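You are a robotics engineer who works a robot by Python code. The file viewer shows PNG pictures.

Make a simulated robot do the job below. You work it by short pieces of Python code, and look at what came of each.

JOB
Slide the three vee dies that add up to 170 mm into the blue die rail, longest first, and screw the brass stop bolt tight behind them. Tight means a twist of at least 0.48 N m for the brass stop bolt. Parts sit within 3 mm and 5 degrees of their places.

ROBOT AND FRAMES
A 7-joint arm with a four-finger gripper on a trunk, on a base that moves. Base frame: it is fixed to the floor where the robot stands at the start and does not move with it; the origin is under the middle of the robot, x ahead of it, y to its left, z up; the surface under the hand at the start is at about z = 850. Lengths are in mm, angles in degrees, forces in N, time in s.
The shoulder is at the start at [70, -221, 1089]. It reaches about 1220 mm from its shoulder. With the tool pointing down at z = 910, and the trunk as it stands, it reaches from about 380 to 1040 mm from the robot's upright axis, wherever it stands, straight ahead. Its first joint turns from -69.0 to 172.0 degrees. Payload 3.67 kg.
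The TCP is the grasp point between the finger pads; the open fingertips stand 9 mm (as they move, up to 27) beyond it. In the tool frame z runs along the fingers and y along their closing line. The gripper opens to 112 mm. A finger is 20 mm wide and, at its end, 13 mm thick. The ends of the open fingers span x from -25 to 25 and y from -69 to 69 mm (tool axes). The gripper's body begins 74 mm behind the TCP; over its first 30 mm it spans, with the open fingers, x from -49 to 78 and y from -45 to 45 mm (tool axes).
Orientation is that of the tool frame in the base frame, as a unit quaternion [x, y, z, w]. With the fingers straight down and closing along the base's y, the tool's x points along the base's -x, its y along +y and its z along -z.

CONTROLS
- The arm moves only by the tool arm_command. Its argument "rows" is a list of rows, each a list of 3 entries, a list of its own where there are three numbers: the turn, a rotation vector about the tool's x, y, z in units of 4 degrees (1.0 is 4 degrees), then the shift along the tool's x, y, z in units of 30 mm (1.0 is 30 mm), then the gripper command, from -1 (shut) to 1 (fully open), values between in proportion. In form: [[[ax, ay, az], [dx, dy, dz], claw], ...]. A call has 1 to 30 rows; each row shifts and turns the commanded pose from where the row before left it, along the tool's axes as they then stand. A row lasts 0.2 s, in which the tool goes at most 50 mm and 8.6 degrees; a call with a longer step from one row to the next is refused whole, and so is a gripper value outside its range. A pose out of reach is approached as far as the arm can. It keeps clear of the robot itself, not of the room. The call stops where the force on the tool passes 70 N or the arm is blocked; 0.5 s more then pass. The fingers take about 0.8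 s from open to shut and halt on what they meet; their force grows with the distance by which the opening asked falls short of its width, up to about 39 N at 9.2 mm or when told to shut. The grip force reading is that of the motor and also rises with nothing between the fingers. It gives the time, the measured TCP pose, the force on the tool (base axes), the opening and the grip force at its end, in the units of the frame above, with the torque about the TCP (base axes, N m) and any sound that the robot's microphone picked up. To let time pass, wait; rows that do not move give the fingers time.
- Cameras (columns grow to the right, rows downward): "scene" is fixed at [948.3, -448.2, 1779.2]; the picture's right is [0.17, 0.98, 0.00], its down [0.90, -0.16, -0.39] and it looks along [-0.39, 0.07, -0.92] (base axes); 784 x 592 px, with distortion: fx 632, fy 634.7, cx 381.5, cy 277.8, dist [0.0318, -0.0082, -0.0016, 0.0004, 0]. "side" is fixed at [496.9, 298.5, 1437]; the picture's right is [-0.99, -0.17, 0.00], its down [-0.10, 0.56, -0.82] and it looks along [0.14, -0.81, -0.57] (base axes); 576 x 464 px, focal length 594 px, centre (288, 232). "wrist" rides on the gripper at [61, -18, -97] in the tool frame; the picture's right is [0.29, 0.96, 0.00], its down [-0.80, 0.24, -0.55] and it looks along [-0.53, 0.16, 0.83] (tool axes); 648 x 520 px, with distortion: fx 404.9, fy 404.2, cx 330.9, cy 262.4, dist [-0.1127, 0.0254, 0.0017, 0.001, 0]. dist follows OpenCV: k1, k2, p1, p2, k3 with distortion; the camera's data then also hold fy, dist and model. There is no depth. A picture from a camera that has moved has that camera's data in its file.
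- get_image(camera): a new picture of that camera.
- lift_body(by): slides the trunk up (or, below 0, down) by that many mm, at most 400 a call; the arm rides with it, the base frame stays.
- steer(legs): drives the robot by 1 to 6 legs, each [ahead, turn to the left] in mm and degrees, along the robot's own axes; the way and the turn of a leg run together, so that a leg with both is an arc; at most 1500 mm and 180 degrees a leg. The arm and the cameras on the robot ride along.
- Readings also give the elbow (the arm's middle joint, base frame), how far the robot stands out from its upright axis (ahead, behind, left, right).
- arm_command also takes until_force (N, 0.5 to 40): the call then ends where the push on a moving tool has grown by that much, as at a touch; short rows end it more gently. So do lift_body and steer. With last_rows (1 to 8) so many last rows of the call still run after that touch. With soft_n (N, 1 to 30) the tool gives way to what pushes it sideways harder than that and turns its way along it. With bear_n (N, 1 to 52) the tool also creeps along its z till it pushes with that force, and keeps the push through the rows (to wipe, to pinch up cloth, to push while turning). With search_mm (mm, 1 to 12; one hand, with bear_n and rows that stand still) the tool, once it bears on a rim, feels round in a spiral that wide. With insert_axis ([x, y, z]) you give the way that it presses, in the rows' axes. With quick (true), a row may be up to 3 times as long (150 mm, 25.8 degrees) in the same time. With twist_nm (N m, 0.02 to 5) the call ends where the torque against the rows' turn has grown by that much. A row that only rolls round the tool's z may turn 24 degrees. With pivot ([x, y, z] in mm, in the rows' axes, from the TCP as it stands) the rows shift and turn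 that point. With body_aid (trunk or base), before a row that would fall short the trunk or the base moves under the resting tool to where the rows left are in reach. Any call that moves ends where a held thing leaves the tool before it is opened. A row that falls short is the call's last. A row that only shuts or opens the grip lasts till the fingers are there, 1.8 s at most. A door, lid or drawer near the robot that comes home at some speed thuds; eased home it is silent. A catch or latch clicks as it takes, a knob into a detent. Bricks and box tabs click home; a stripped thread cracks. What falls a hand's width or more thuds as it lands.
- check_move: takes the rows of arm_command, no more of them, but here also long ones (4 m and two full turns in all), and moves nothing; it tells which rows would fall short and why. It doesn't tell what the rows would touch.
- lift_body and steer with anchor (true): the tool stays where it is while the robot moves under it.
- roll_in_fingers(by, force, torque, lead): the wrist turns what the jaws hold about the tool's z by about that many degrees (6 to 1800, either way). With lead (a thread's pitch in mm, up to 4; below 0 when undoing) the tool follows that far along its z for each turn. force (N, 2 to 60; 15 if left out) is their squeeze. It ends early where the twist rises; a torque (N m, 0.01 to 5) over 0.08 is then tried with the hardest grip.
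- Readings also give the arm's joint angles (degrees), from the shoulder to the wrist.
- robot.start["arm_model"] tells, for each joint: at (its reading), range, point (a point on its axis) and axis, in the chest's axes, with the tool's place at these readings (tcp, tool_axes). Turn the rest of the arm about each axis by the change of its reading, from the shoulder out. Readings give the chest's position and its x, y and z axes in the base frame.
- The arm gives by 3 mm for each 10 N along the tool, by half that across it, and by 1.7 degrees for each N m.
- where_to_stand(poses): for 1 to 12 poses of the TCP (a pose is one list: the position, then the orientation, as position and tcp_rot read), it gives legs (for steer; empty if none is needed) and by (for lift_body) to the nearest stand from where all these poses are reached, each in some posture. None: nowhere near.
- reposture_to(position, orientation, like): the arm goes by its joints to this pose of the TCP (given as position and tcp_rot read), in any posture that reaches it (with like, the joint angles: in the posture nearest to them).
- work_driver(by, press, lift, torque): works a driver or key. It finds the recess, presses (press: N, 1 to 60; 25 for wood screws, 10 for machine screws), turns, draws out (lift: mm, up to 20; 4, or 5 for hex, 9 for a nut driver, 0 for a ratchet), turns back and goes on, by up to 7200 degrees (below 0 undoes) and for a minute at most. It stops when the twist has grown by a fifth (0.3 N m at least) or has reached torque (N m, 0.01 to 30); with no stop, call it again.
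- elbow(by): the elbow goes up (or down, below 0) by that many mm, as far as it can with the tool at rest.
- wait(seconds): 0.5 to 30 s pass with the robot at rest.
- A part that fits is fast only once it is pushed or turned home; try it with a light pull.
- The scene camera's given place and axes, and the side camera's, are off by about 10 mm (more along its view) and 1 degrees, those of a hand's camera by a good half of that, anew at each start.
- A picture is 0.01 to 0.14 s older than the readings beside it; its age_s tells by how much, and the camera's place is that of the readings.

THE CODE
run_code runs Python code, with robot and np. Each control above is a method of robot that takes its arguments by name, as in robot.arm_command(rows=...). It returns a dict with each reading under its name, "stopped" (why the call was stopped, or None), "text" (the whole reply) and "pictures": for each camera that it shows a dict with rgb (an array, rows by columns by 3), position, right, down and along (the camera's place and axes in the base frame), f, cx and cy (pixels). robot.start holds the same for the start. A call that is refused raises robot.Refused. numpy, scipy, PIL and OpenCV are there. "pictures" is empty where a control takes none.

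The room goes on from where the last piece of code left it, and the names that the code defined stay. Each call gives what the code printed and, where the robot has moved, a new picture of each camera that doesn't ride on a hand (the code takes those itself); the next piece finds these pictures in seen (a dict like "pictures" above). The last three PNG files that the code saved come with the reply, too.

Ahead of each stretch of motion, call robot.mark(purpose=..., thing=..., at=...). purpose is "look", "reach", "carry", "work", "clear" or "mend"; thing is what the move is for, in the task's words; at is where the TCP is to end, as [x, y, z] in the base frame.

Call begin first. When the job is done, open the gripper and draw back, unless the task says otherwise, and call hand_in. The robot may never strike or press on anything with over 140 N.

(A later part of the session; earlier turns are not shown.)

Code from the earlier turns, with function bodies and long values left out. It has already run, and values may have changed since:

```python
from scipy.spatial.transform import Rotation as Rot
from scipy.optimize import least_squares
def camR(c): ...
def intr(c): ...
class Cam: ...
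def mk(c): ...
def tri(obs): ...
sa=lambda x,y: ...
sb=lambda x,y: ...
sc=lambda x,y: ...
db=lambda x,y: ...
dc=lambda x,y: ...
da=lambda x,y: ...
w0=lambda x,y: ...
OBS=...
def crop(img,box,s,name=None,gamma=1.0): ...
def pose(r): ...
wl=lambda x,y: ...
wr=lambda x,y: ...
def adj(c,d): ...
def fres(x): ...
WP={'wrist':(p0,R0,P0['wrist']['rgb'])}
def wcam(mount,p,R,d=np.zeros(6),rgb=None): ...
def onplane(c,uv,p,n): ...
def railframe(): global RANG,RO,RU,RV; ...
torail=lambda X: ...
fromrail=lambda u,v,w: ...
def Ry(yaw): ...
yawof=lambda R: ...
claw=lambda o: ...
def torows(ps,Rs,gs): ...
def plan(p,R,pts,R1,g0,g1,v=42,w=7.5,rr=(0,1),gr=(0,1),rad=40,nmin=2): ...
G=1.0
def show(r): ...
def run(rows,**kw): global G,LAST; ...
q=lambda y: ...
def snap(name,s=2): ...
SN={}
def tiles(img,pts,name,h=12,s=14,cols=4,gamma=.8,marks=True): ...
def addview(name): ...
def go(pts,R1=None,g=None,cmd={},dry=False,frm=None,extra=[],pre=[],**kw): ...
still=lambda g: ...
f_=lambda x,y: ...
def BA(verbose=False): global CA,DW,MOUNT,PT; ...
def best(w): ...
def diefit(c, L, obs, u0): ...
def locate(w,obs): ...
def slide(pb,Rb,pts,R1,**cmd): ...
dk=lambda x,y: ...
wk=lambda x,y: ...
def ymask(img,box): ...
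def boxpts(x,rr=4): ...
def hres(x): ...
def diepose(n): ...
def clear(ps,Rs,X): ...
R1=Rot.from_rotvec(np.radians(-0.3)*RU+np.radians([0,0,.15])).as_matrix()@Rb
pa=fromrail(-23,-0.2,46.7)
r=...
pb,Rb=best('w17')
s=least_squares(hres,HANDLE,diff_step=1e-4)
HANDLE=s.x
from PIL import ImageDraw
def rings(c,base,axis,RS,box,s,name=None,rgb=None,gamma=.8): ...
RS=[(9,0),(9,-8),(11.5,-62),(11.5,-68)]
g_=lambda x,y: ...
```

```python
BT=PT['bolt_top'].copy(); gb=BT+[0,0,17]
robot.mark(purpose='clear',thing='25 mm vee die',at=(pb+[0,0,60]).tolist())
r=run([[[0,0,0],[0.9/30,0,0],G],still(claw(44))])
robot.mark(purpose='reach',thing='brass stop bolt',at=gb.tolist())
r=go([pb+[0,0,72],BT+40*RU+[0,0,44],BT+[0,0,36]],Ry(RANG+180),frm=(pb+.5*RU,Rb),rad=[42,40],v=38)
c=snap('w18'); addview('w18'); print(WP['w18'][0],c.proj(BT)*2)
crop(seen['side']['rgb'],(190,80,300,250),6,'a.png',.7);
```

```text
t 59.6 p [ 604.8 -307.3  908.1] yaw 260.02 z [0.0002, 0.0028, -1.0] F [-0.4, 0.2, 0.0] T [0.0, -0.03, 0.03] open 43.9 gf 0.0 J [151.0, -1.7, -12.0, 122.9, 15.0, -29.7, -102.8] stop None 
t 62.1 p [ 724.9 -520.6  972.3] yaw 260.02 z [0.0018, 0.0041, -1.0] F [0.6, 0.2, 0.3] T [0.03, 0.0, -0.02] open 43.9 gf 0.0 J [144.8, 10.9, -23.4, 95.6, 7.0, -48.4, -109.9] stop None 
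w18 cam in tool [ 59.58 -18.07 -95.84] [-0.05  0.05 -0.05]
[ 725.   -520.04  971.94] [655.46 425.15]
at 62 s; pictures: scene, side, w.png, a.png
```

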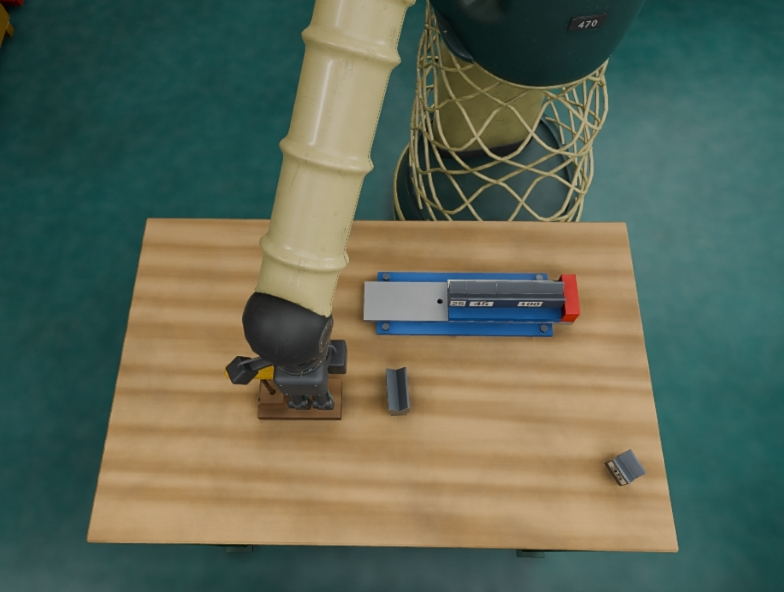

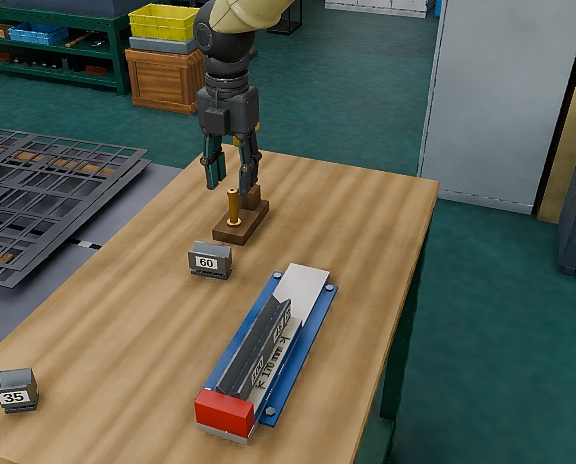

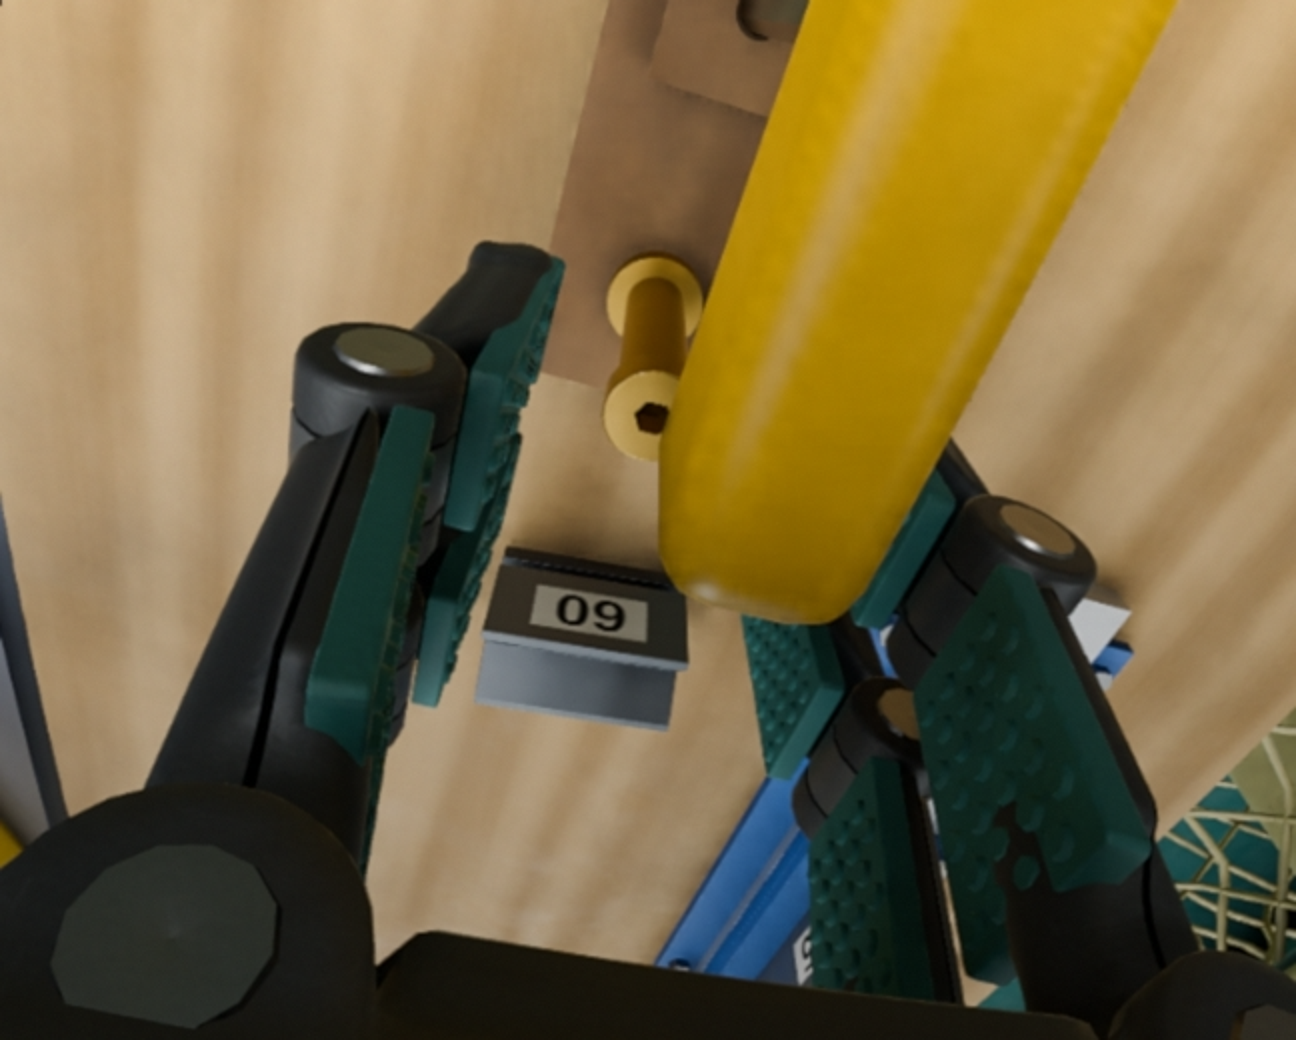

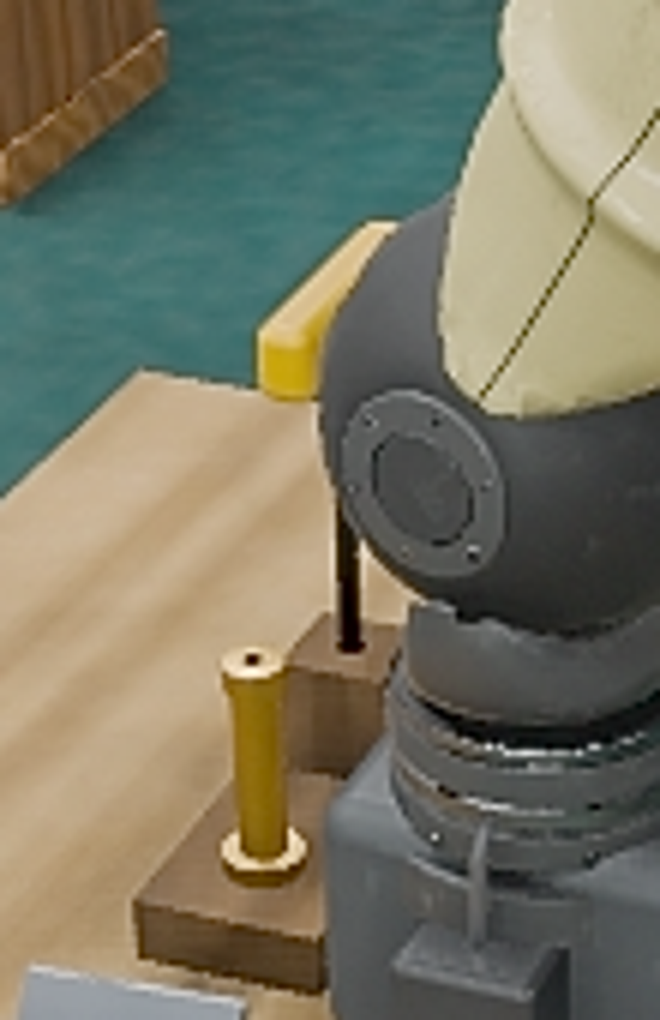

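```python
for k,uv in dict(bolt_top=(652,418),d60_nl=(689,665),d60_fl=(481,636),d60_fr=(475,703),d60_nr=(669,729),pl_n=(1132,610)).items(): OBS[k]['w18']=w0(*uv)
BA(['hole','bolt_top','key_hole']); railframe()
pb,Rb=best('w18'); BT=PT['bolt_top'].copy(); gb=BT+[0,0,17.3]; print(pb,(BT-pb)@Rb)
r=go([gb],Ry(RANG+180),claw(32),frm=(pb,Rb),v=6,cmd=dict(until_force=4))
c=snap('w19'); addview('w19'); print(gb,WP['w19'][0],c.proj(BT)*2)
```

```text
cost 52.70232362410104 mount [-1.25 -1.08  1.83 -0.09  0.32 -0.2  25.11  5.04 56.59  8.93] scene [-7.87 -5.11 -1.6   0.04 -0.96 -0.47] side [ 6.86 -2.62  3.35 -0.25 -0.17 -0.45]
{'wrist': array([ 0.16, -0.36, -0.09, -0.07, -0.03,  0.01]), 'w1': array([-0.13,  0.3 ,  0.01,  0.05,  0.01,  0.14]), 'w2': array([ 0.17, -0.21,  0.32, -0.02, -0.02, -0.02]), 'w3': array([ 0.34,  0.05, -0.45, -0.03,  0.02, -0.09]), 'w4': array([ 0.37, -0.25,  0.31, -0.  ,  0.01,  0.04]), 'w6': array([-0.03,  0.27, -0.26, -0.07, -0.01,  0.11]), 'w7': array([ 0.15, -0.69,  0.06, -0.02, -0.01,  0.06]), 'w8': array([-0.04, -0.25, -0.32, -0.01, -0.  ,  0.  ]), 'w9': array([-0.15, -0.32,  0.03,  0.02, -0.  , -0.05]), 'w10': array([ 0., -0.,  0.,  0., -0., -0.]), 'w11': array([ 0.33, -0.58,  0.29,  0.02, -0.01, -0.06]), 'w12': array([ 0.07,  0.11,  0.38,  0.02,  0.  , -0.05]), 'w13': array([-0.13,  0.66, -0.62, -0.03,  0.01, -0.06]), 'w14': array([-0.13,  0.81, -0.1 ,  0.01, -0.  ,  0.01]), 'w15': array([-0., -0.,  0.,  0., -0., -0.]), 'w16': array([-0.36,  0.44,  0.03,  0.04,  0.02, -0.1 ]), 'w17': array([ 0.22, -0.39,  0.27,  0.04, -0.  ,  0.04]), 'w18': array([-0.58,  0.46,  0.11,  0.01,  0.11, -0.09])}
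hole [ 603.57 -319.55  860.86] {'scene': [-0.1, 0.0], 'side': [-0.2, -0.3], 'wrist': [-0.1, -0.3], 'w13': [0.1, 0.2], 'w17': [-0.1, -0.2]}
bolt_top [ 725.72 -519.33  936.78] {'scene': [-0.3, 0.6], 'side': [0.3, 0.1], 'wrist': [-0.1, 0.1], 'w9': [-0.0, -0.1], 'w18': [0.0, 0.2]}
key_hole [ 714.71 -584.58  904.48] {'scene': [-0.5, 0.1], 'side': [0.2, 0.3], 'wrist': [0.4, -0.0], 'w9': [-0.1, 0.1]}
d60_fl [ 763.69 -425.74  894.82] {'scene': [1.4, 0.4], 'side': [0.0, 0.1], 'w18': [0.2, -0.5]}
d25_nr [ 878.55 -514.24  894.55] {'scene': [-0.1, -0.2], 'side': [-1.3, -0.1], 'w14': [-0.0, -0.1]}
[ 603.57 -319.55  860.86] 79.92063767675889
[ 724.42 -519.57  972.05] [-0.31 -1.28 35.27]
t 63.5 p [ 726.8 -519.6  955.4] yaw 259.86 z [0.001, -0.0044, -1.0] F [0.1, 0.2, 0.4] T [0.0, 0.0, -0.02] open 32.9 gf 0.2 J [143.4, 11.1, -23.1, 95.7, 6.8, -46.7, -109.6] stop None 
w19 cam in tool [ 60.6  -19.67 -94.92] [-0.15  0.11 -0.06]
[ 725.72 -519.33  954.08] [ 727.57 -519.64  954.6 ] [666.17 467.7 ]
at 64 s; pictures: scene, side, w.png
```

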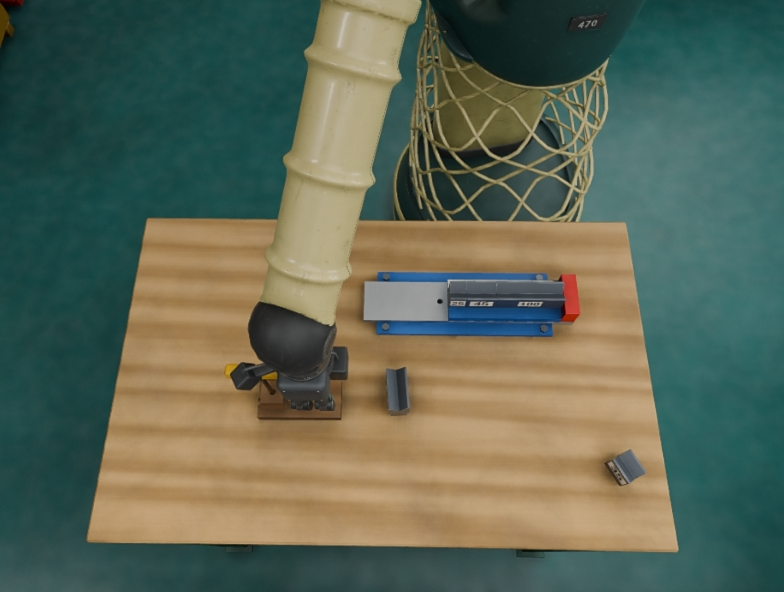

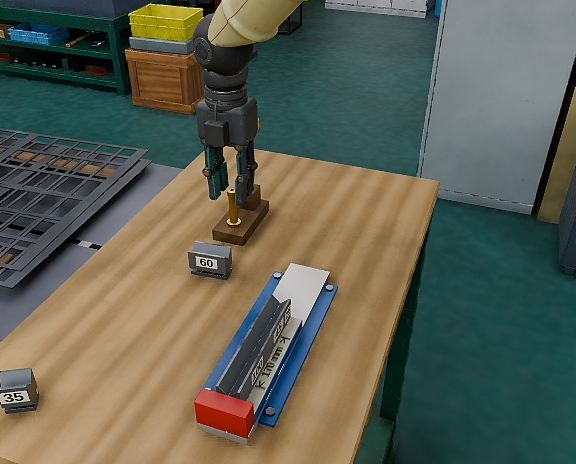

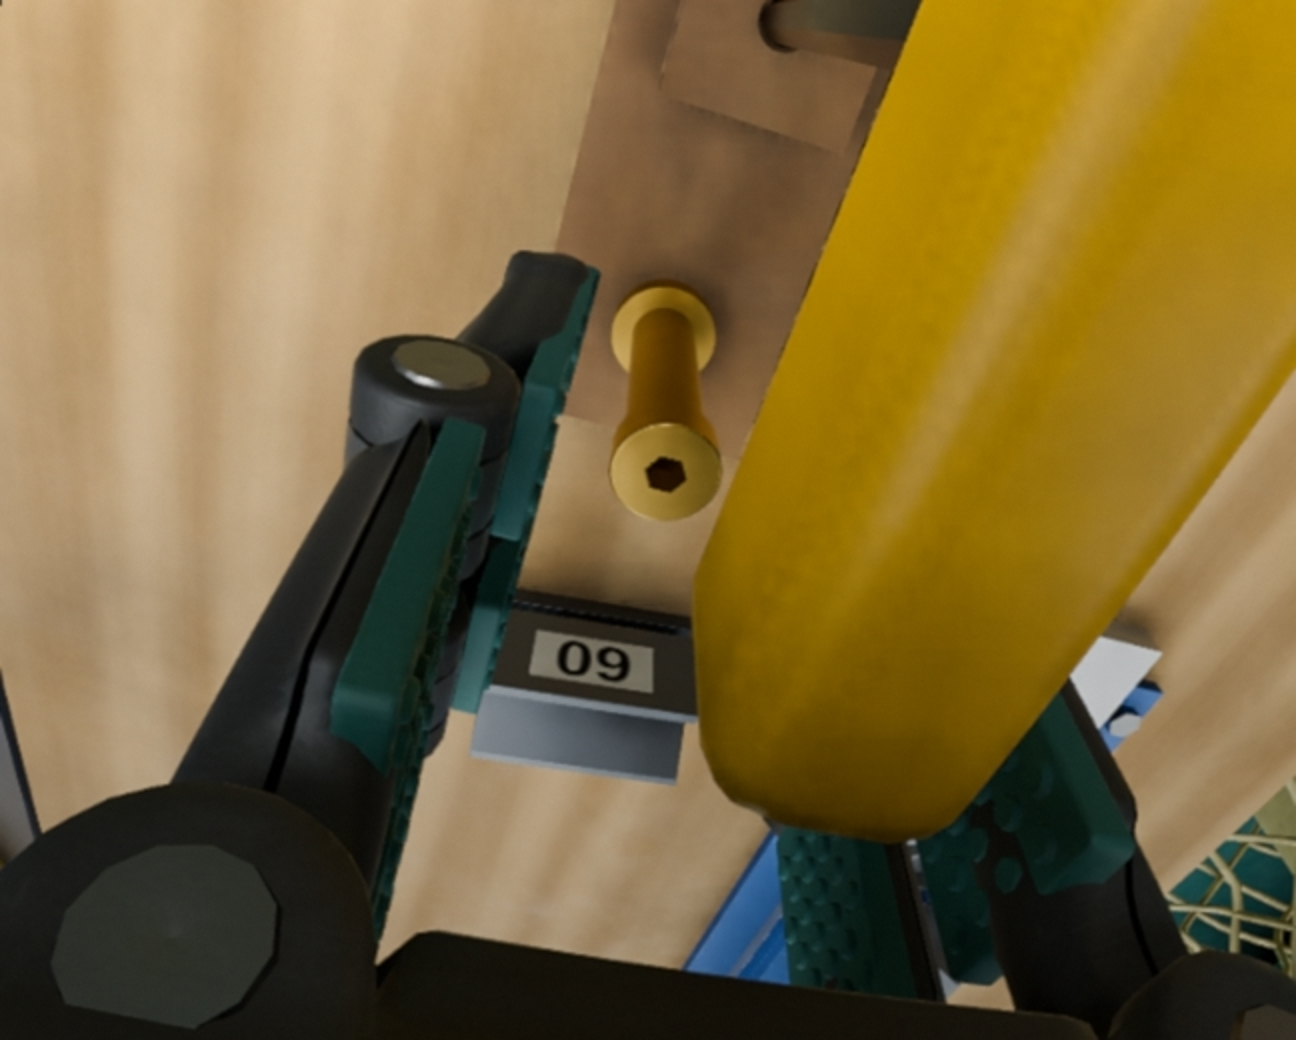

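```python
pb,Rb=locate('w19',dict(bolt_top=(665,473.5),d60_fr=(471,755),d60_nr=(677,785),pl_n=(1162,653),b_nl=(1125,724)))
e=(BT-pb)@Rb; print(e)
assert np.abs(e[:2]).max()<2.5
rv=Rot.from_matrix(Rb.T@Ry(RANG+180)).as_rotvec(degrees=True); print(rv)
r=run([[(rv/4).tolist(),[e[0]/30,e[1]/30,(e[2]-17.5)/30],claw(26)]])
r=run([still(claw(14)),still(claw(7))])
c=snap('w20'); addview('w20'); print(WP['w20'][0])
```

```text
corr [-0.86 -0.41 -0.42 -0.2   0.03  0.07] res [ 0.08  0.31 -0.17  0.31 -0.04 -1.03  0.36 -0.37 -0.07  0.43]
tcp [ 726.71 -520.06  954.18] in rail [-175.86 -156.33   93.32] 0.07206269812228072 -0.006525931609101352 -0.0009659874937530471
[-0.66  1.12 17.39]
[-0.06 -0.37  0.07]
t 64.3 p [ 725.9 -517.8  954.6] yaw 259.77 z [0.0018, 0.0041, -1.0] F [-0.6, 0.2, 0.3] T [0.0, 0.01, 0.01] open 25.7 gf 0.0 J [143.6, 11.4, -22.9, 95.9, 6.9, -46.8, -109.7] stop None 
t 65.3 p [ 725.7 -518.9  954. ] yaw 259.77 z [0.0005, 0.0056, -1.0] F [-0.6, 0.4, 0.2] T [-0.01, -0.02, 0.01] open 15.6 gf 37.4 J [143.6, 11.4, -22.9, 95.8, 6.9, -46.9, -109.7] stop None 
w20 cam in tool [ 59.7  -19.15 -96.65] [-0.01  0.27 -0.24]
[ 726.22 -518.52  954.03]
at 65 s; pictures: scene, side, w.png
```

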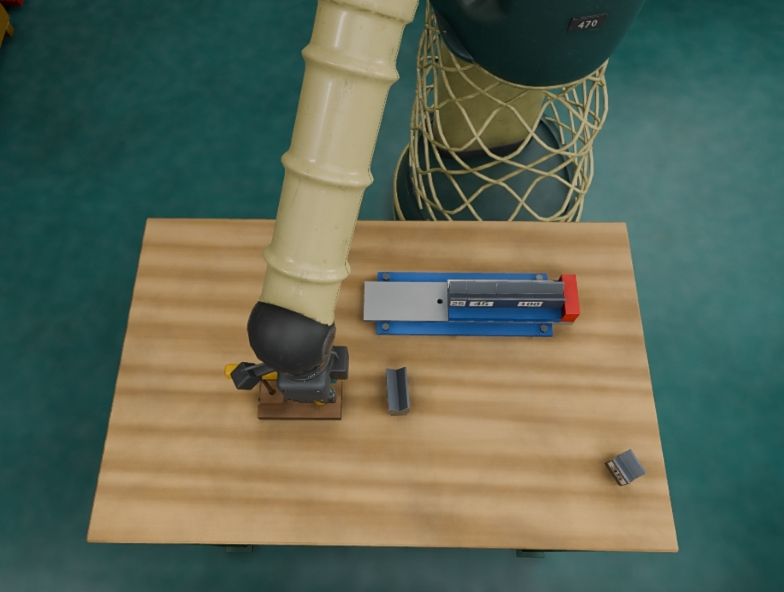

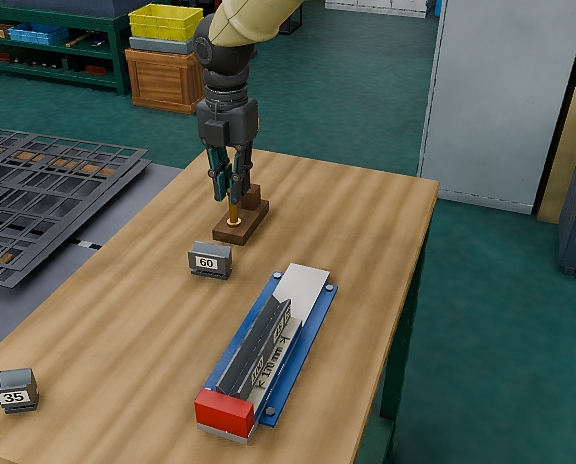

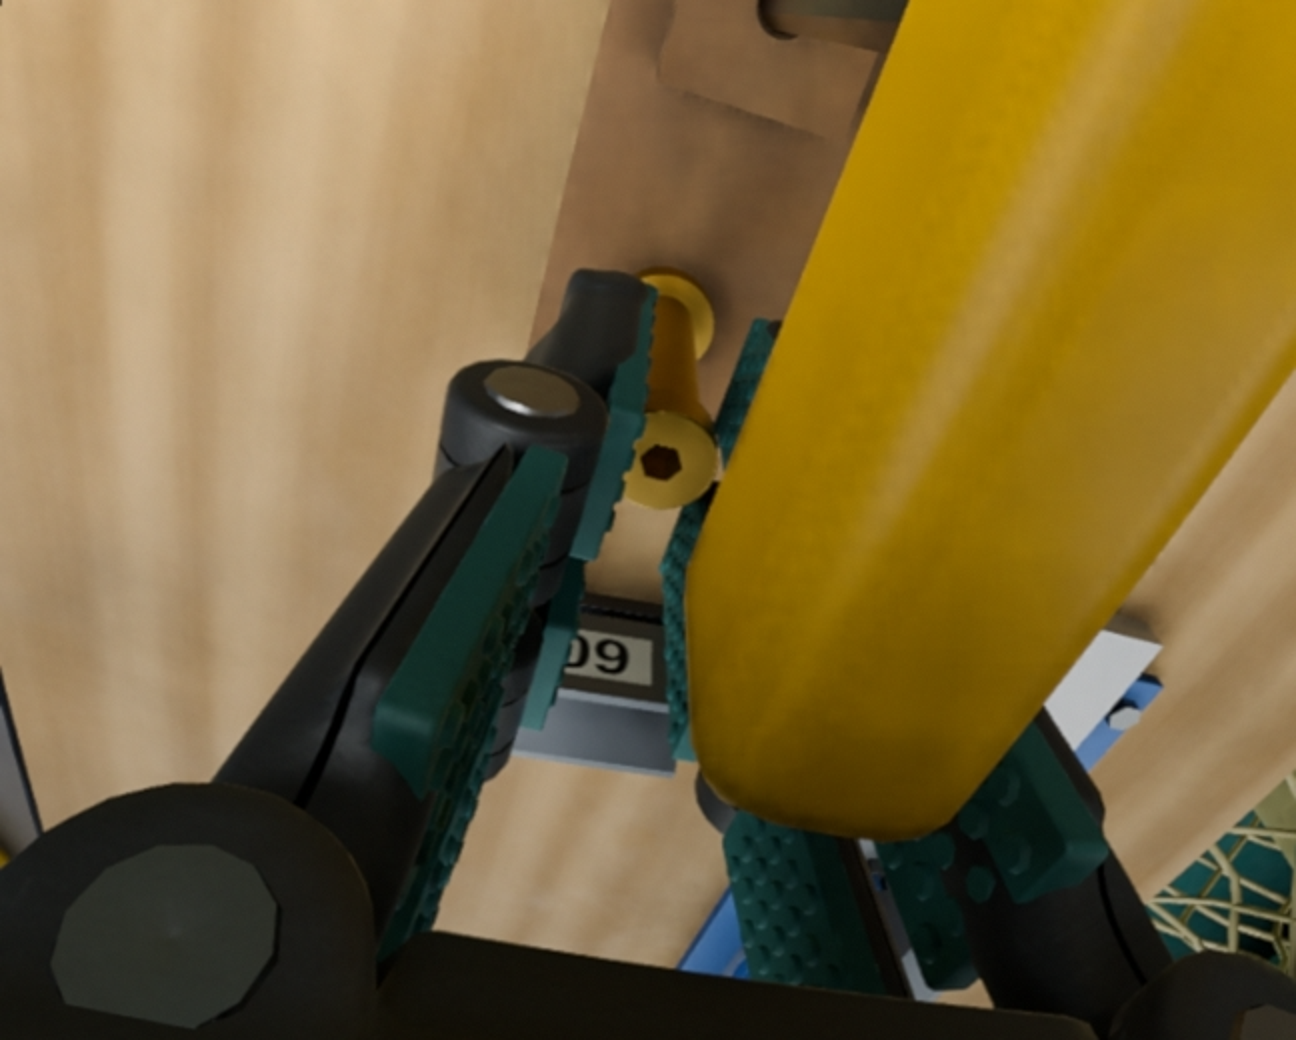

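```python
pb,Rb=WP['w20'][:2]
robot.mark(purpose='carry',thing='brass stop bolt',at=fromrail(0,0,93).tolist())
PP=[pb+[0,0,30],pb+40*RU+[0,0,42],fromrail(-50,0,128),fromrail(-16,0,114)]
kw=dict(v=26,rad=[12,20,25])
go(PP,Ry(RANG+180),frm=(pb,Rb),dry=True,**kw)
r=go(PP,Ry(RANG+180),frm=(pb,Rb),**kw)
c=snap('w21'); addview('w21'); print(torail(WP['w21'][0]))
for k in ['hole','b_nl','b_fl','b_nr']: print(k,c.proj(PT[k])*2)
def fixed(): return robot.get_image(camera='scene')['pictures']['scene']['rgb'],robot.get_image(camera='side')['pictures']['side']['rgb']
isc,isd=fixed()
crop(isd,(255,240,325,330),12,'a.png',.7); crop(isc,(395,260,475,325),13,'b.png',.7);
```

```text
[ 726.22 -518.52  954.03] 259.9 7
[ 726.22 -518.52  957.27] 259.9 7
[ 726.22 -518.52  967.01] 259.9 7
[ 726.81 -515.23  982.48] 259.9 7
[ 730.27 -495.09  991.14] 259.9 7
[ 723.76 -472.74  995.24] 259.9 7
[ 705.35 -456.91  994.58] 259.9 7
[ 686.33 -441.75  993.6 ] 259.9 7
[ 667.32 -426.59  992.61] 259.9 7
[ 648.3  -411.42  991.63] 259.9 7
[ 629.29 -396.26  990.65] 259.9 7
[ 610.43 -380.92  989.56] 259.9 7
[ 599.21 -362.26  985.34] 259.9 7
[ 598.7  -347.13  979.8 ] 259.9 7
[ 600.25 -338.26  976.1 ] 259.9 7
[ 600.77 -335.3   974.86] 259.9 7
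t 68.6 p [ 600.2 -335.8  975.8] yaw 259.86 z [0.0028, -0.0002, -1.0] F [-0.4, -0.2, -0.8] T [-0.01, -0.05, 0.01] open 15.6 gf 36.7 J [157.1, -2.2, -15.6, 121.7, 13.5, -37.2, -104.3] stop None 
w21 cam in tool [ 59.07 -19.17 -95.76] [-0.3  -0.03 -0.09]
[-15.65  -0.09 114.6 ]
hole [641.17 341.06]
b_nl [916.13  67.09]
b_fl [566.65 -54.88]
b_nr [633.66 748.11]
at 69 s; pictures: scene, side, w.png, a.png, b.png
```

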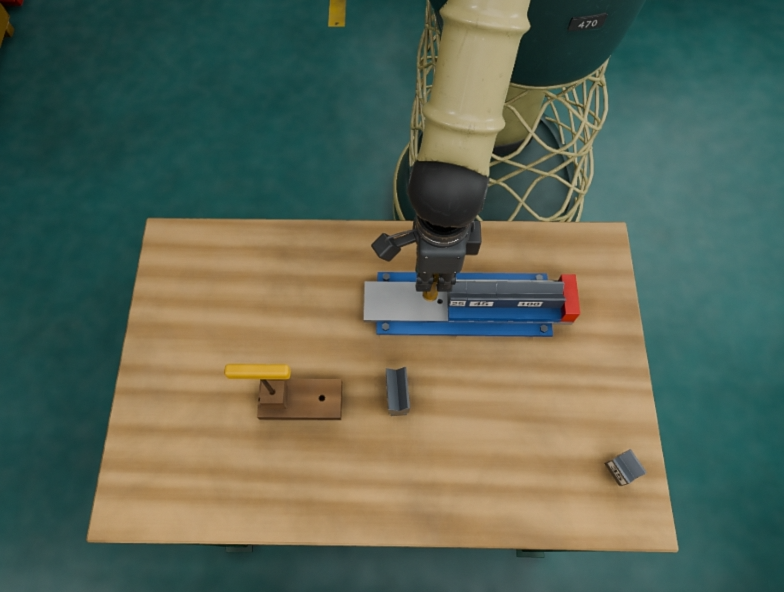

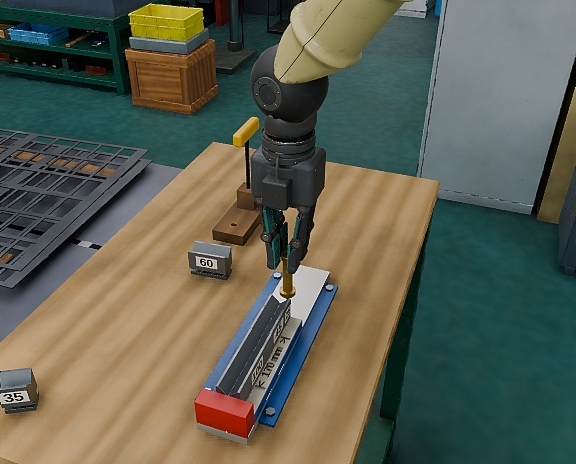

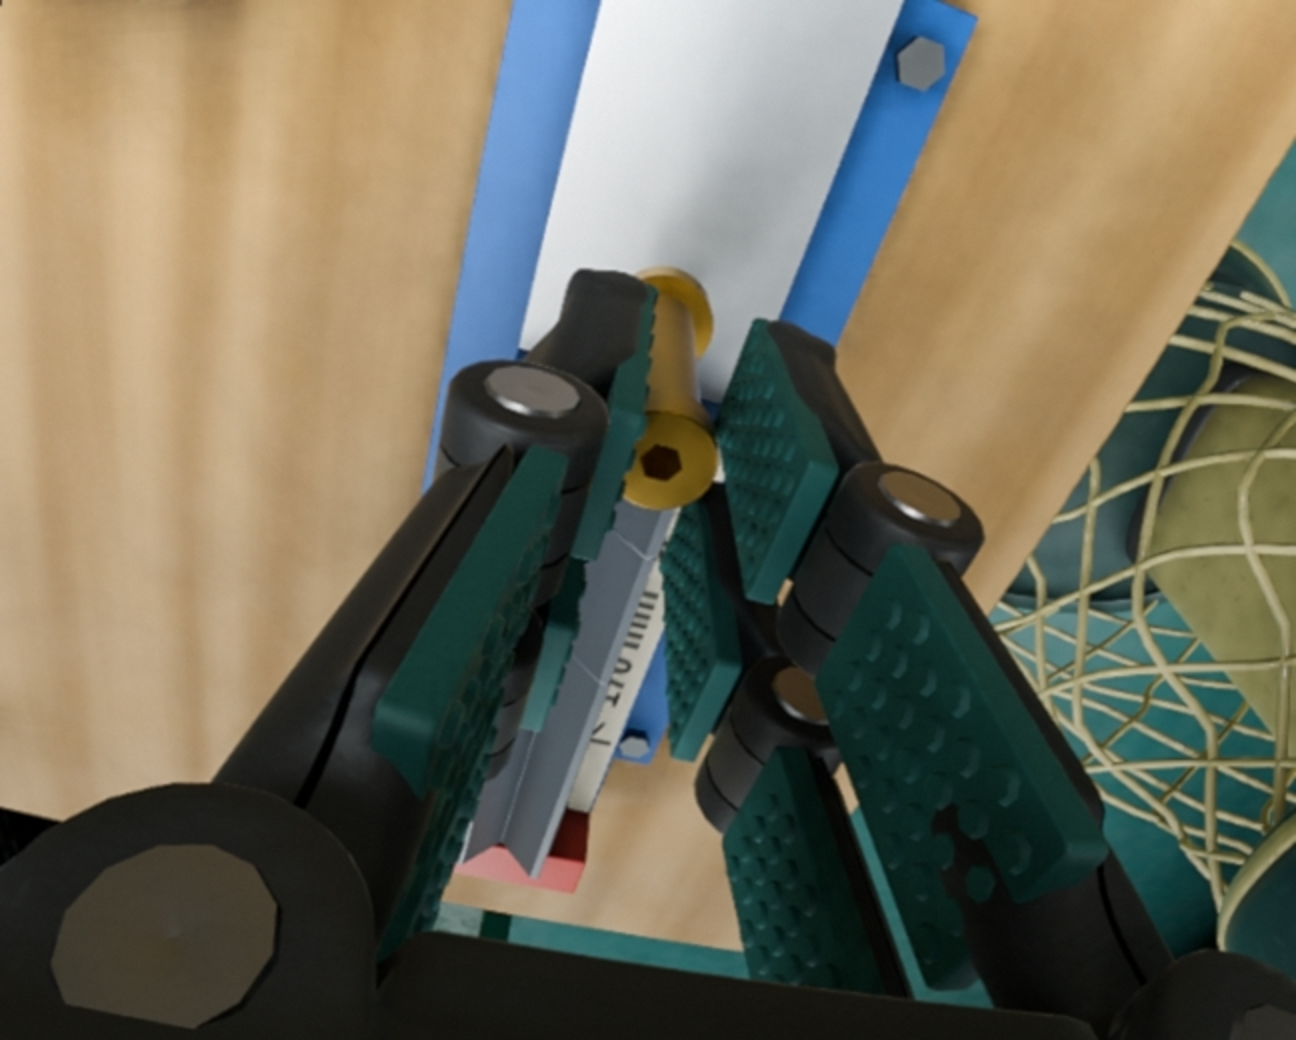

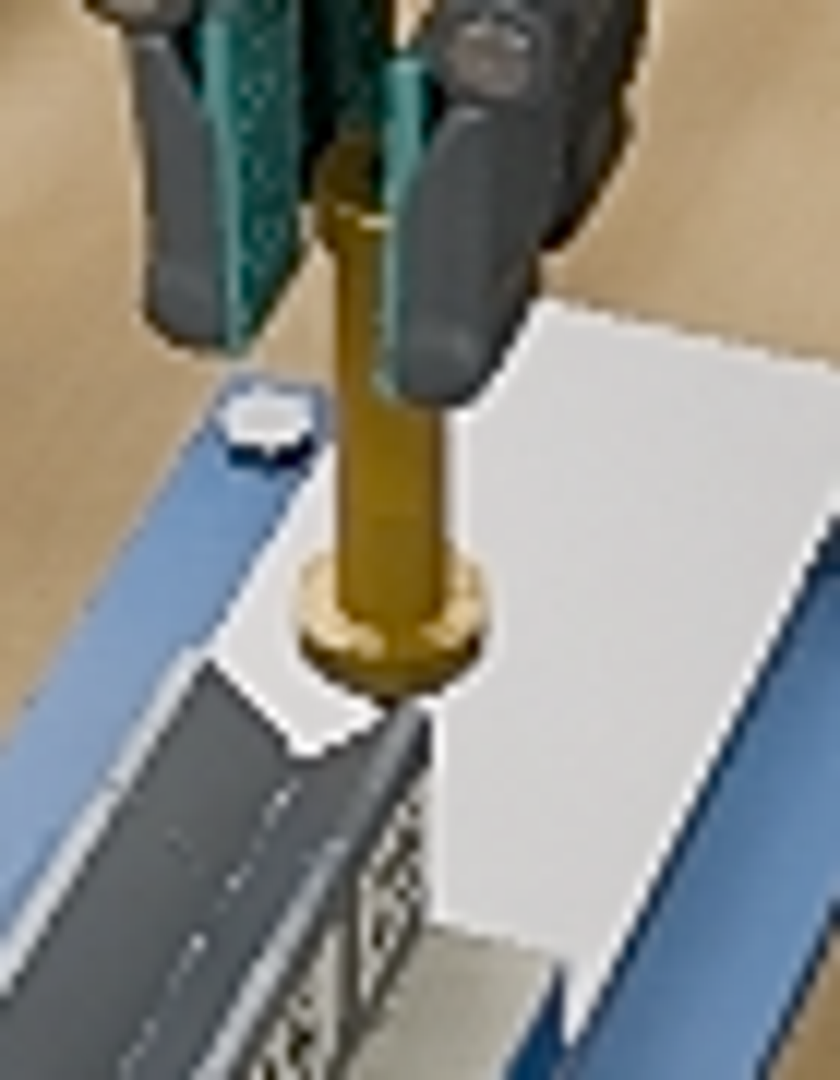

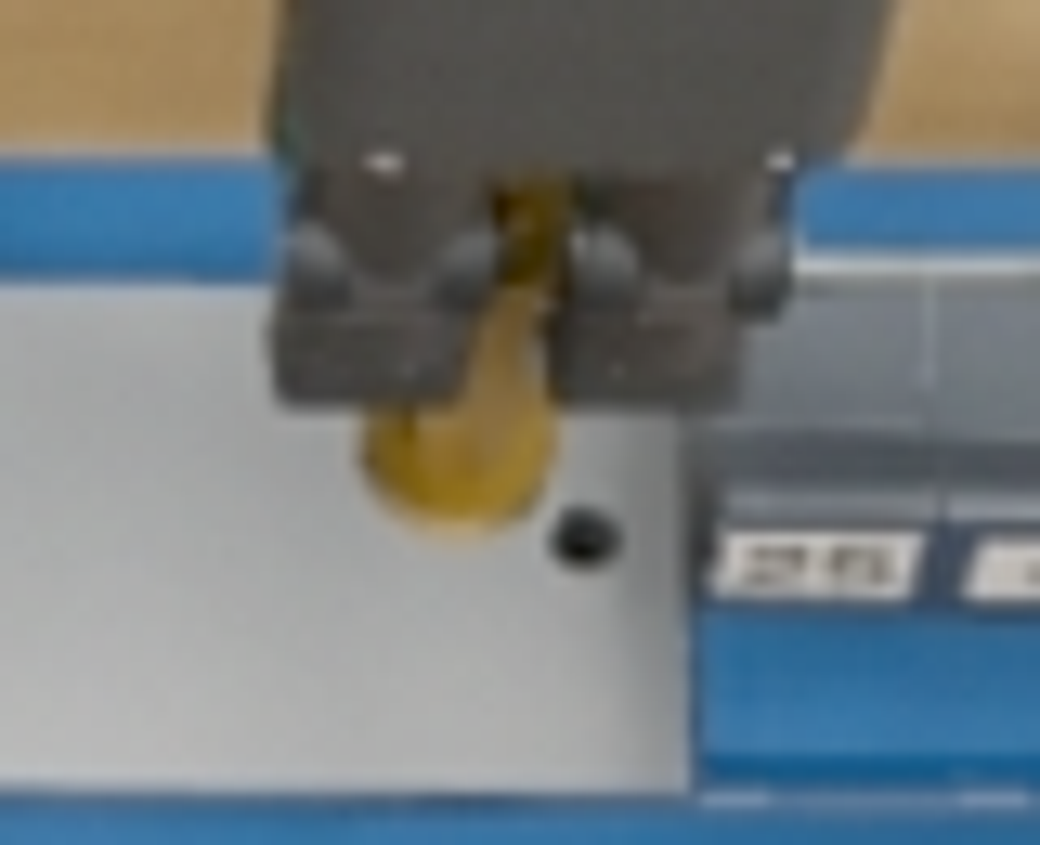

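```python
pb,Rb=locate('w21',dict(b_nl=(921.5,64),b_nr=(634,747),r_nr=(575,892),r_nl=(586,863)))
top=onplane(MOUNT,w0(661.3,462.5),[0,0,17.4],np.array([0,0,1.])); print('head in tool',top)
fl=[(660,274),(690,282),(706,298),(713,320),(709,342),(697,358)]
P_=np.array([onplane(MOUNT,w0(*uv),[0,0,17.4+62],np.array([0,0,1.]))[:2] for uv in fl])
for rr_ in (11.5,12):
    s=least_squares(lambda x:np.linalg.norm(P_-x,axis=1)-rr_,[0,0]); print(rr_,s.x,s.fun)
RS=[(9,0),(11.7,-62),(11.7,-68),(4,-77)]
rings(CA['w21'],pb+Rb@[0,0,17.4],-Rb[:,2],RS,(295,120,375,260),8,'a.png')
rings(CA['side'],pb+Rb@[0,0,17.4],-Rb[:,2],RS,(270,245,305,310),16,'b.png',isd)
rings(CA['w19'],BT,[0,0,1],RS,(295,125,375,265),8,'c.png');
```

```text
corr [ 0.03 -0.18 -0.49 -0.02  0.04  0.02] res [-0.1  -0.01  0.66  0.26 -0.66  0.17  0.16 -0.49]
tcp [ 600.95 -335.16  974.98] in rail [-15.82  -0.15 114.12] -0.012189493818894448 0.0024151682724101835 -0.0021335308362052867
head in tool [ 1.18 -0.08 17.4 ]
11.5 [ 1.6  -0.12] [-0.09 -0.01  0.04  0.04  0.02 -0.12]
12 [ 1.2  -0.61] [-0.35  0.02  0.16  0.15 -0.02 -0.35]
at 69 s; pictures: a.png, b.png, c.png
```

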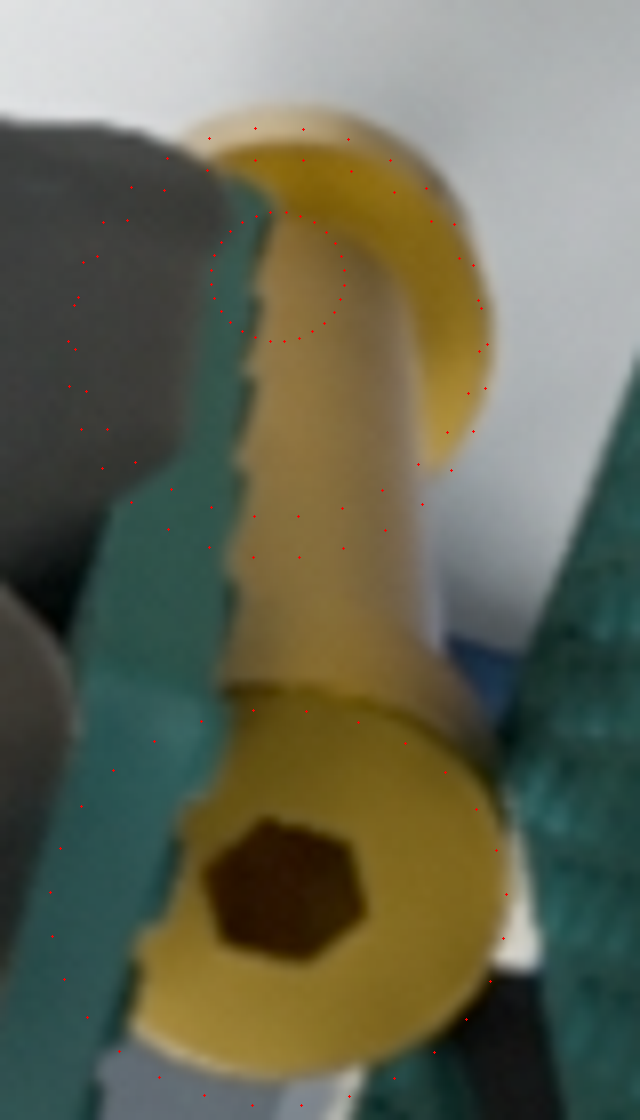

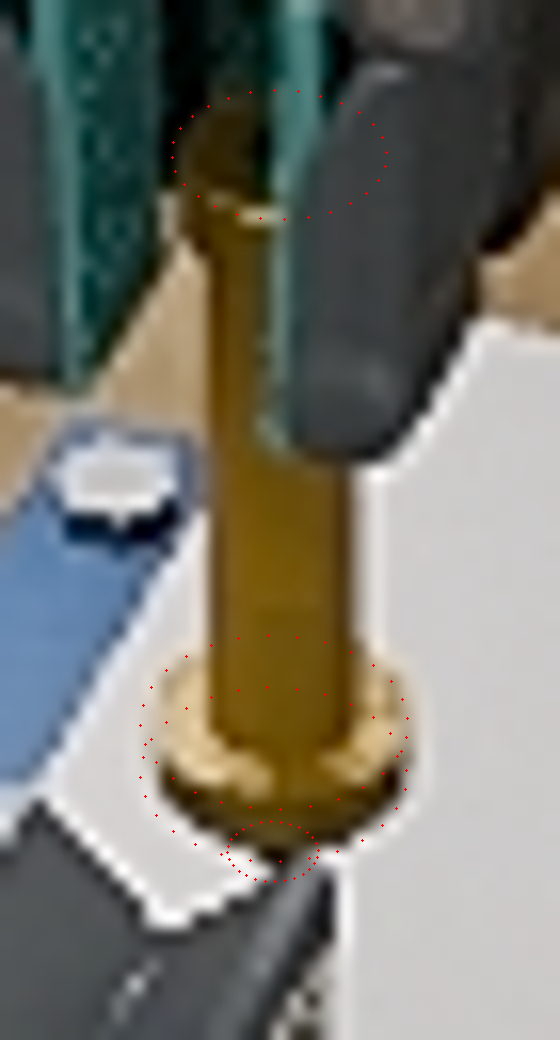

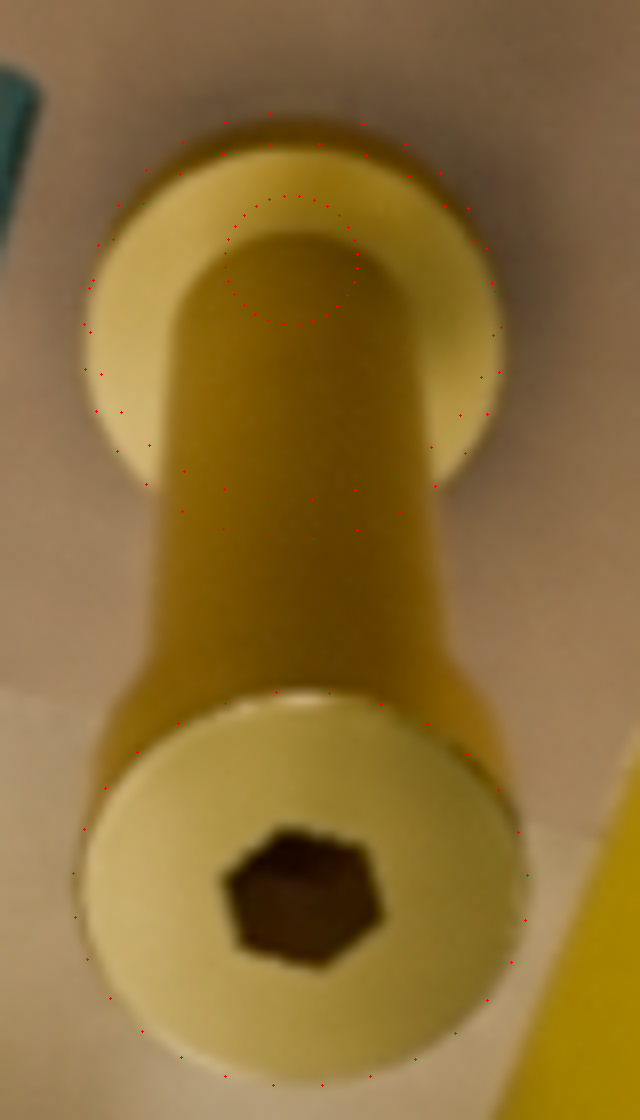

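```python
r=go([fromrail(0.6,0.2,101),fromrail(1.0,0.2,97)],Ry(RANG+180),frm=(pb,Rb),v=7,rad=3,cmd=dict(until_force=3))
c=snap('w22'); addview('w22'); print(torail(WP['w22'][0]))
for k in ['hole','b_nl','b_nr','r_nr','r_nl']: print(k,c.proj(PT[k])*2)
isc,isd=fixed(); crop(isc,(405,260,485,325),13,'b.png',.7);
```

```text
t 70.3 p [ 603.9 -318.7  957.1] yaw 259.86 z [0.0013, -0.0015, -1.0] F [-0.7, -0.4, -1.5] T [-0.01, 0.0, 0.02] open 15.6 gf 36.4 J [155.7, -2.8, -13.9, 122.2, 14.2, -35.3, -103.2] stop None 
w22 cam in tool [ 59.73 -17.92 -97.1 ] [-0.05  0.02 -0.18]
[ 1.4  -0.12 96.5 ]
hole [661.71 304.34]
b_nl [977.41 -10.92]
b_nr [646.88 758.4 ]
r_nr [580.43 915.65]
r_nl [594.45 883.58]
at 70 s; pictures: scene, side, w.png, b.png
```

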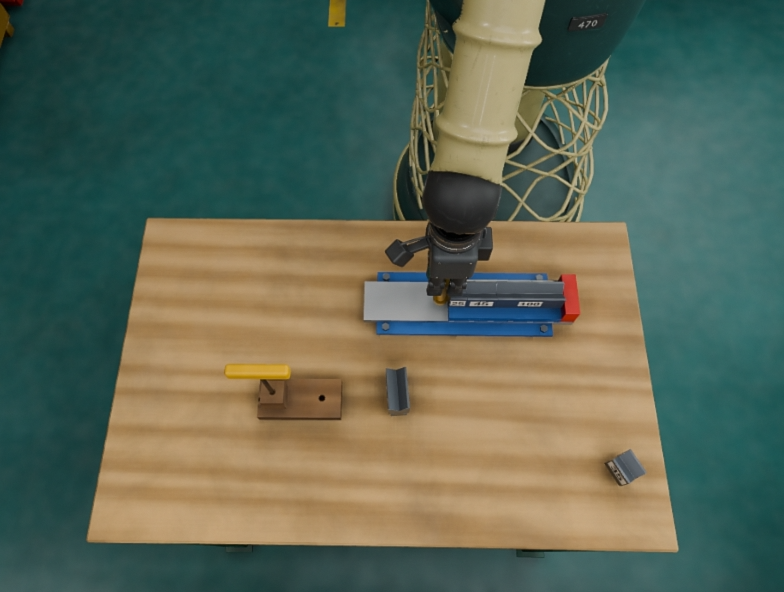

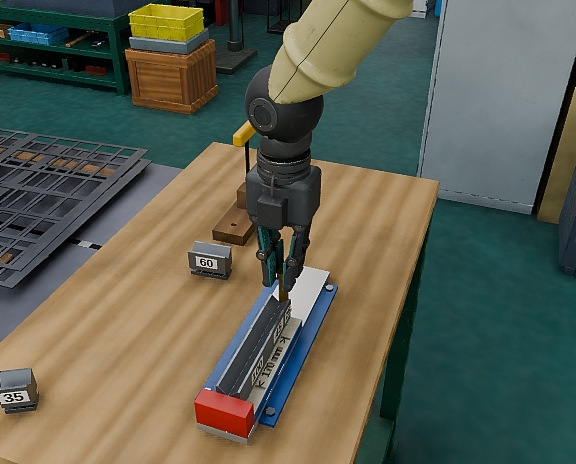

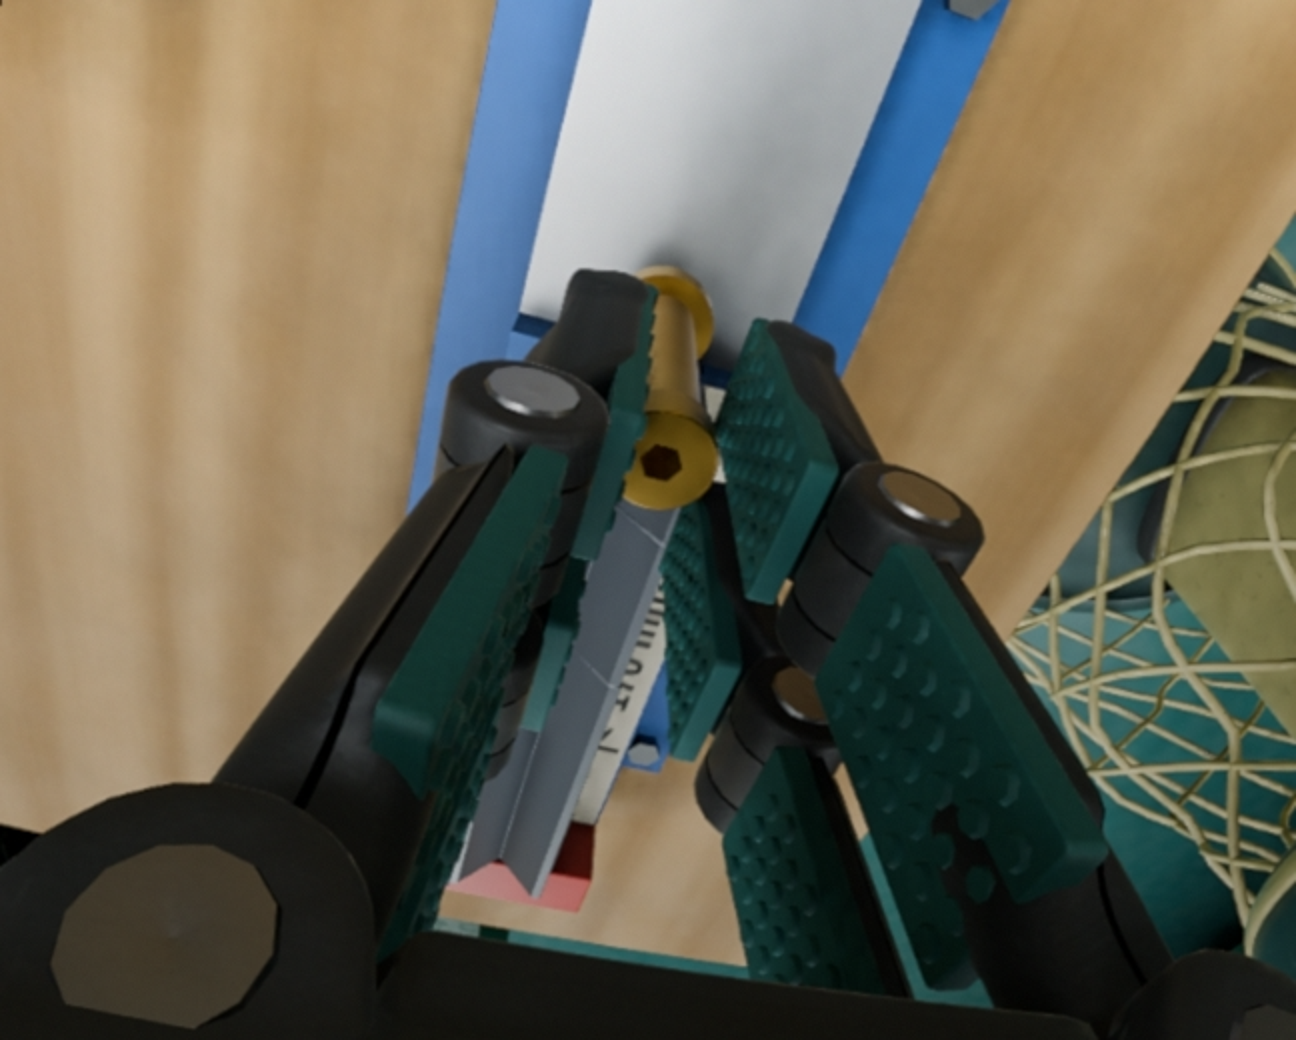

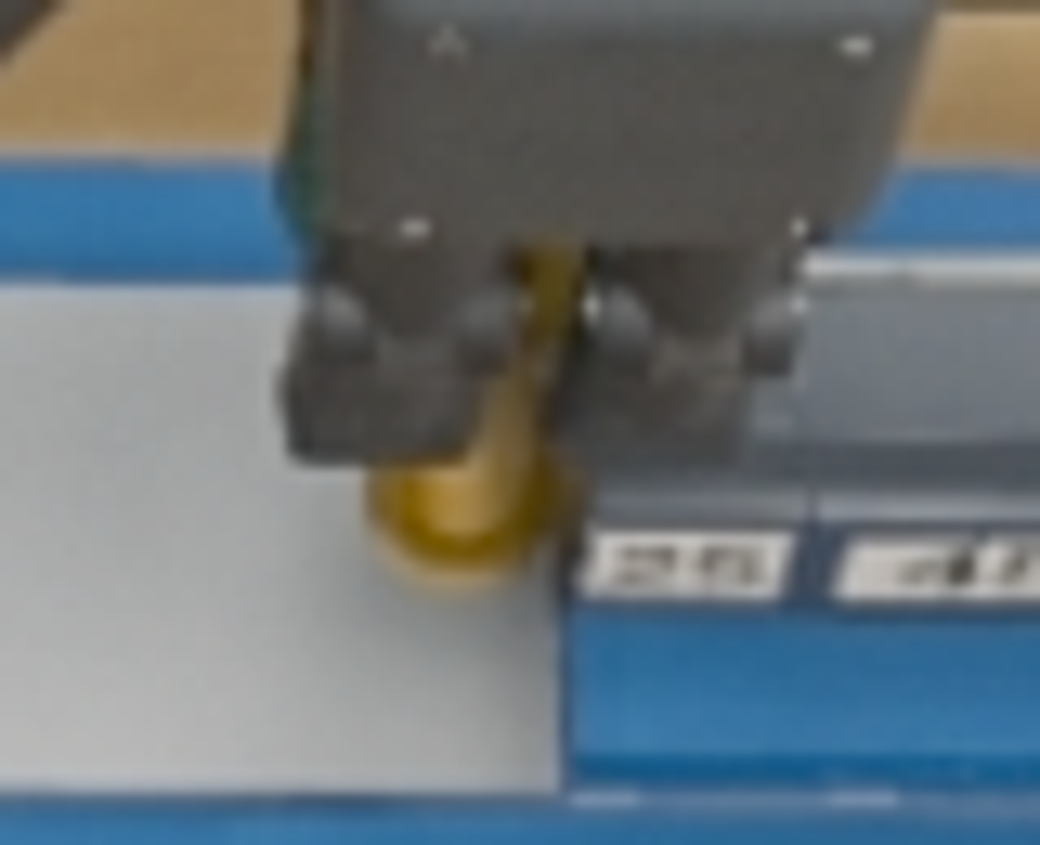

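```python
PT['lipf0']=CA['w13'].onz(w0(546,108),RO[2]); print(torail(PT['lipf0']))
pts=dict(b_nr=(644,755),r_nr=(578,912),r_nl=(591,879),lipf0=(520,312),b_nl=(974,-11))
tiles(SN['w22'][2],{k:w0(*v) for k,v in pts.items()},'a.png',h=16,s=10,cols=3)
pb,Rb=locate('w22',pts)
for uv in [(590,0),(524,290),(920,0),(797,322)]: print(torail(CA['w22'].onz(w0(*uv),RO[2])))
print('tip',torail(pb+Rb@[1.5,-0.2,94]))
rings(CA['scene'],pb+Rb@[1.4,-0.2,17.4],-Rb[:,2],RS[1:],(422,280,462,315),24,'b.png',isc);
```

```text
[ 12.39 -31.79   0.  ]
corr [-0.61 -0.33  0.95 -0.    0.03  0.09] res [ 0.07 -0.   -0.26 -0.18  0.24  0.26  0.02  0.22  0.05 -0.22]
tcp [ 603.33 -318.52  958.31] in rail [ 0.97  0.42 97.45] 0.10458590682365809 -0.0007534746347601775 -0.001651987546110625
[-57.77 -32.68   0.  ]
[  6.61 -32.06   0.  ]
[-78.61  32.1    0.  ]
[-5.1  33.68  0.  ]
tip [-0.6   0.06  3.45]
at 70 s; pictures: a.png, b.png
```

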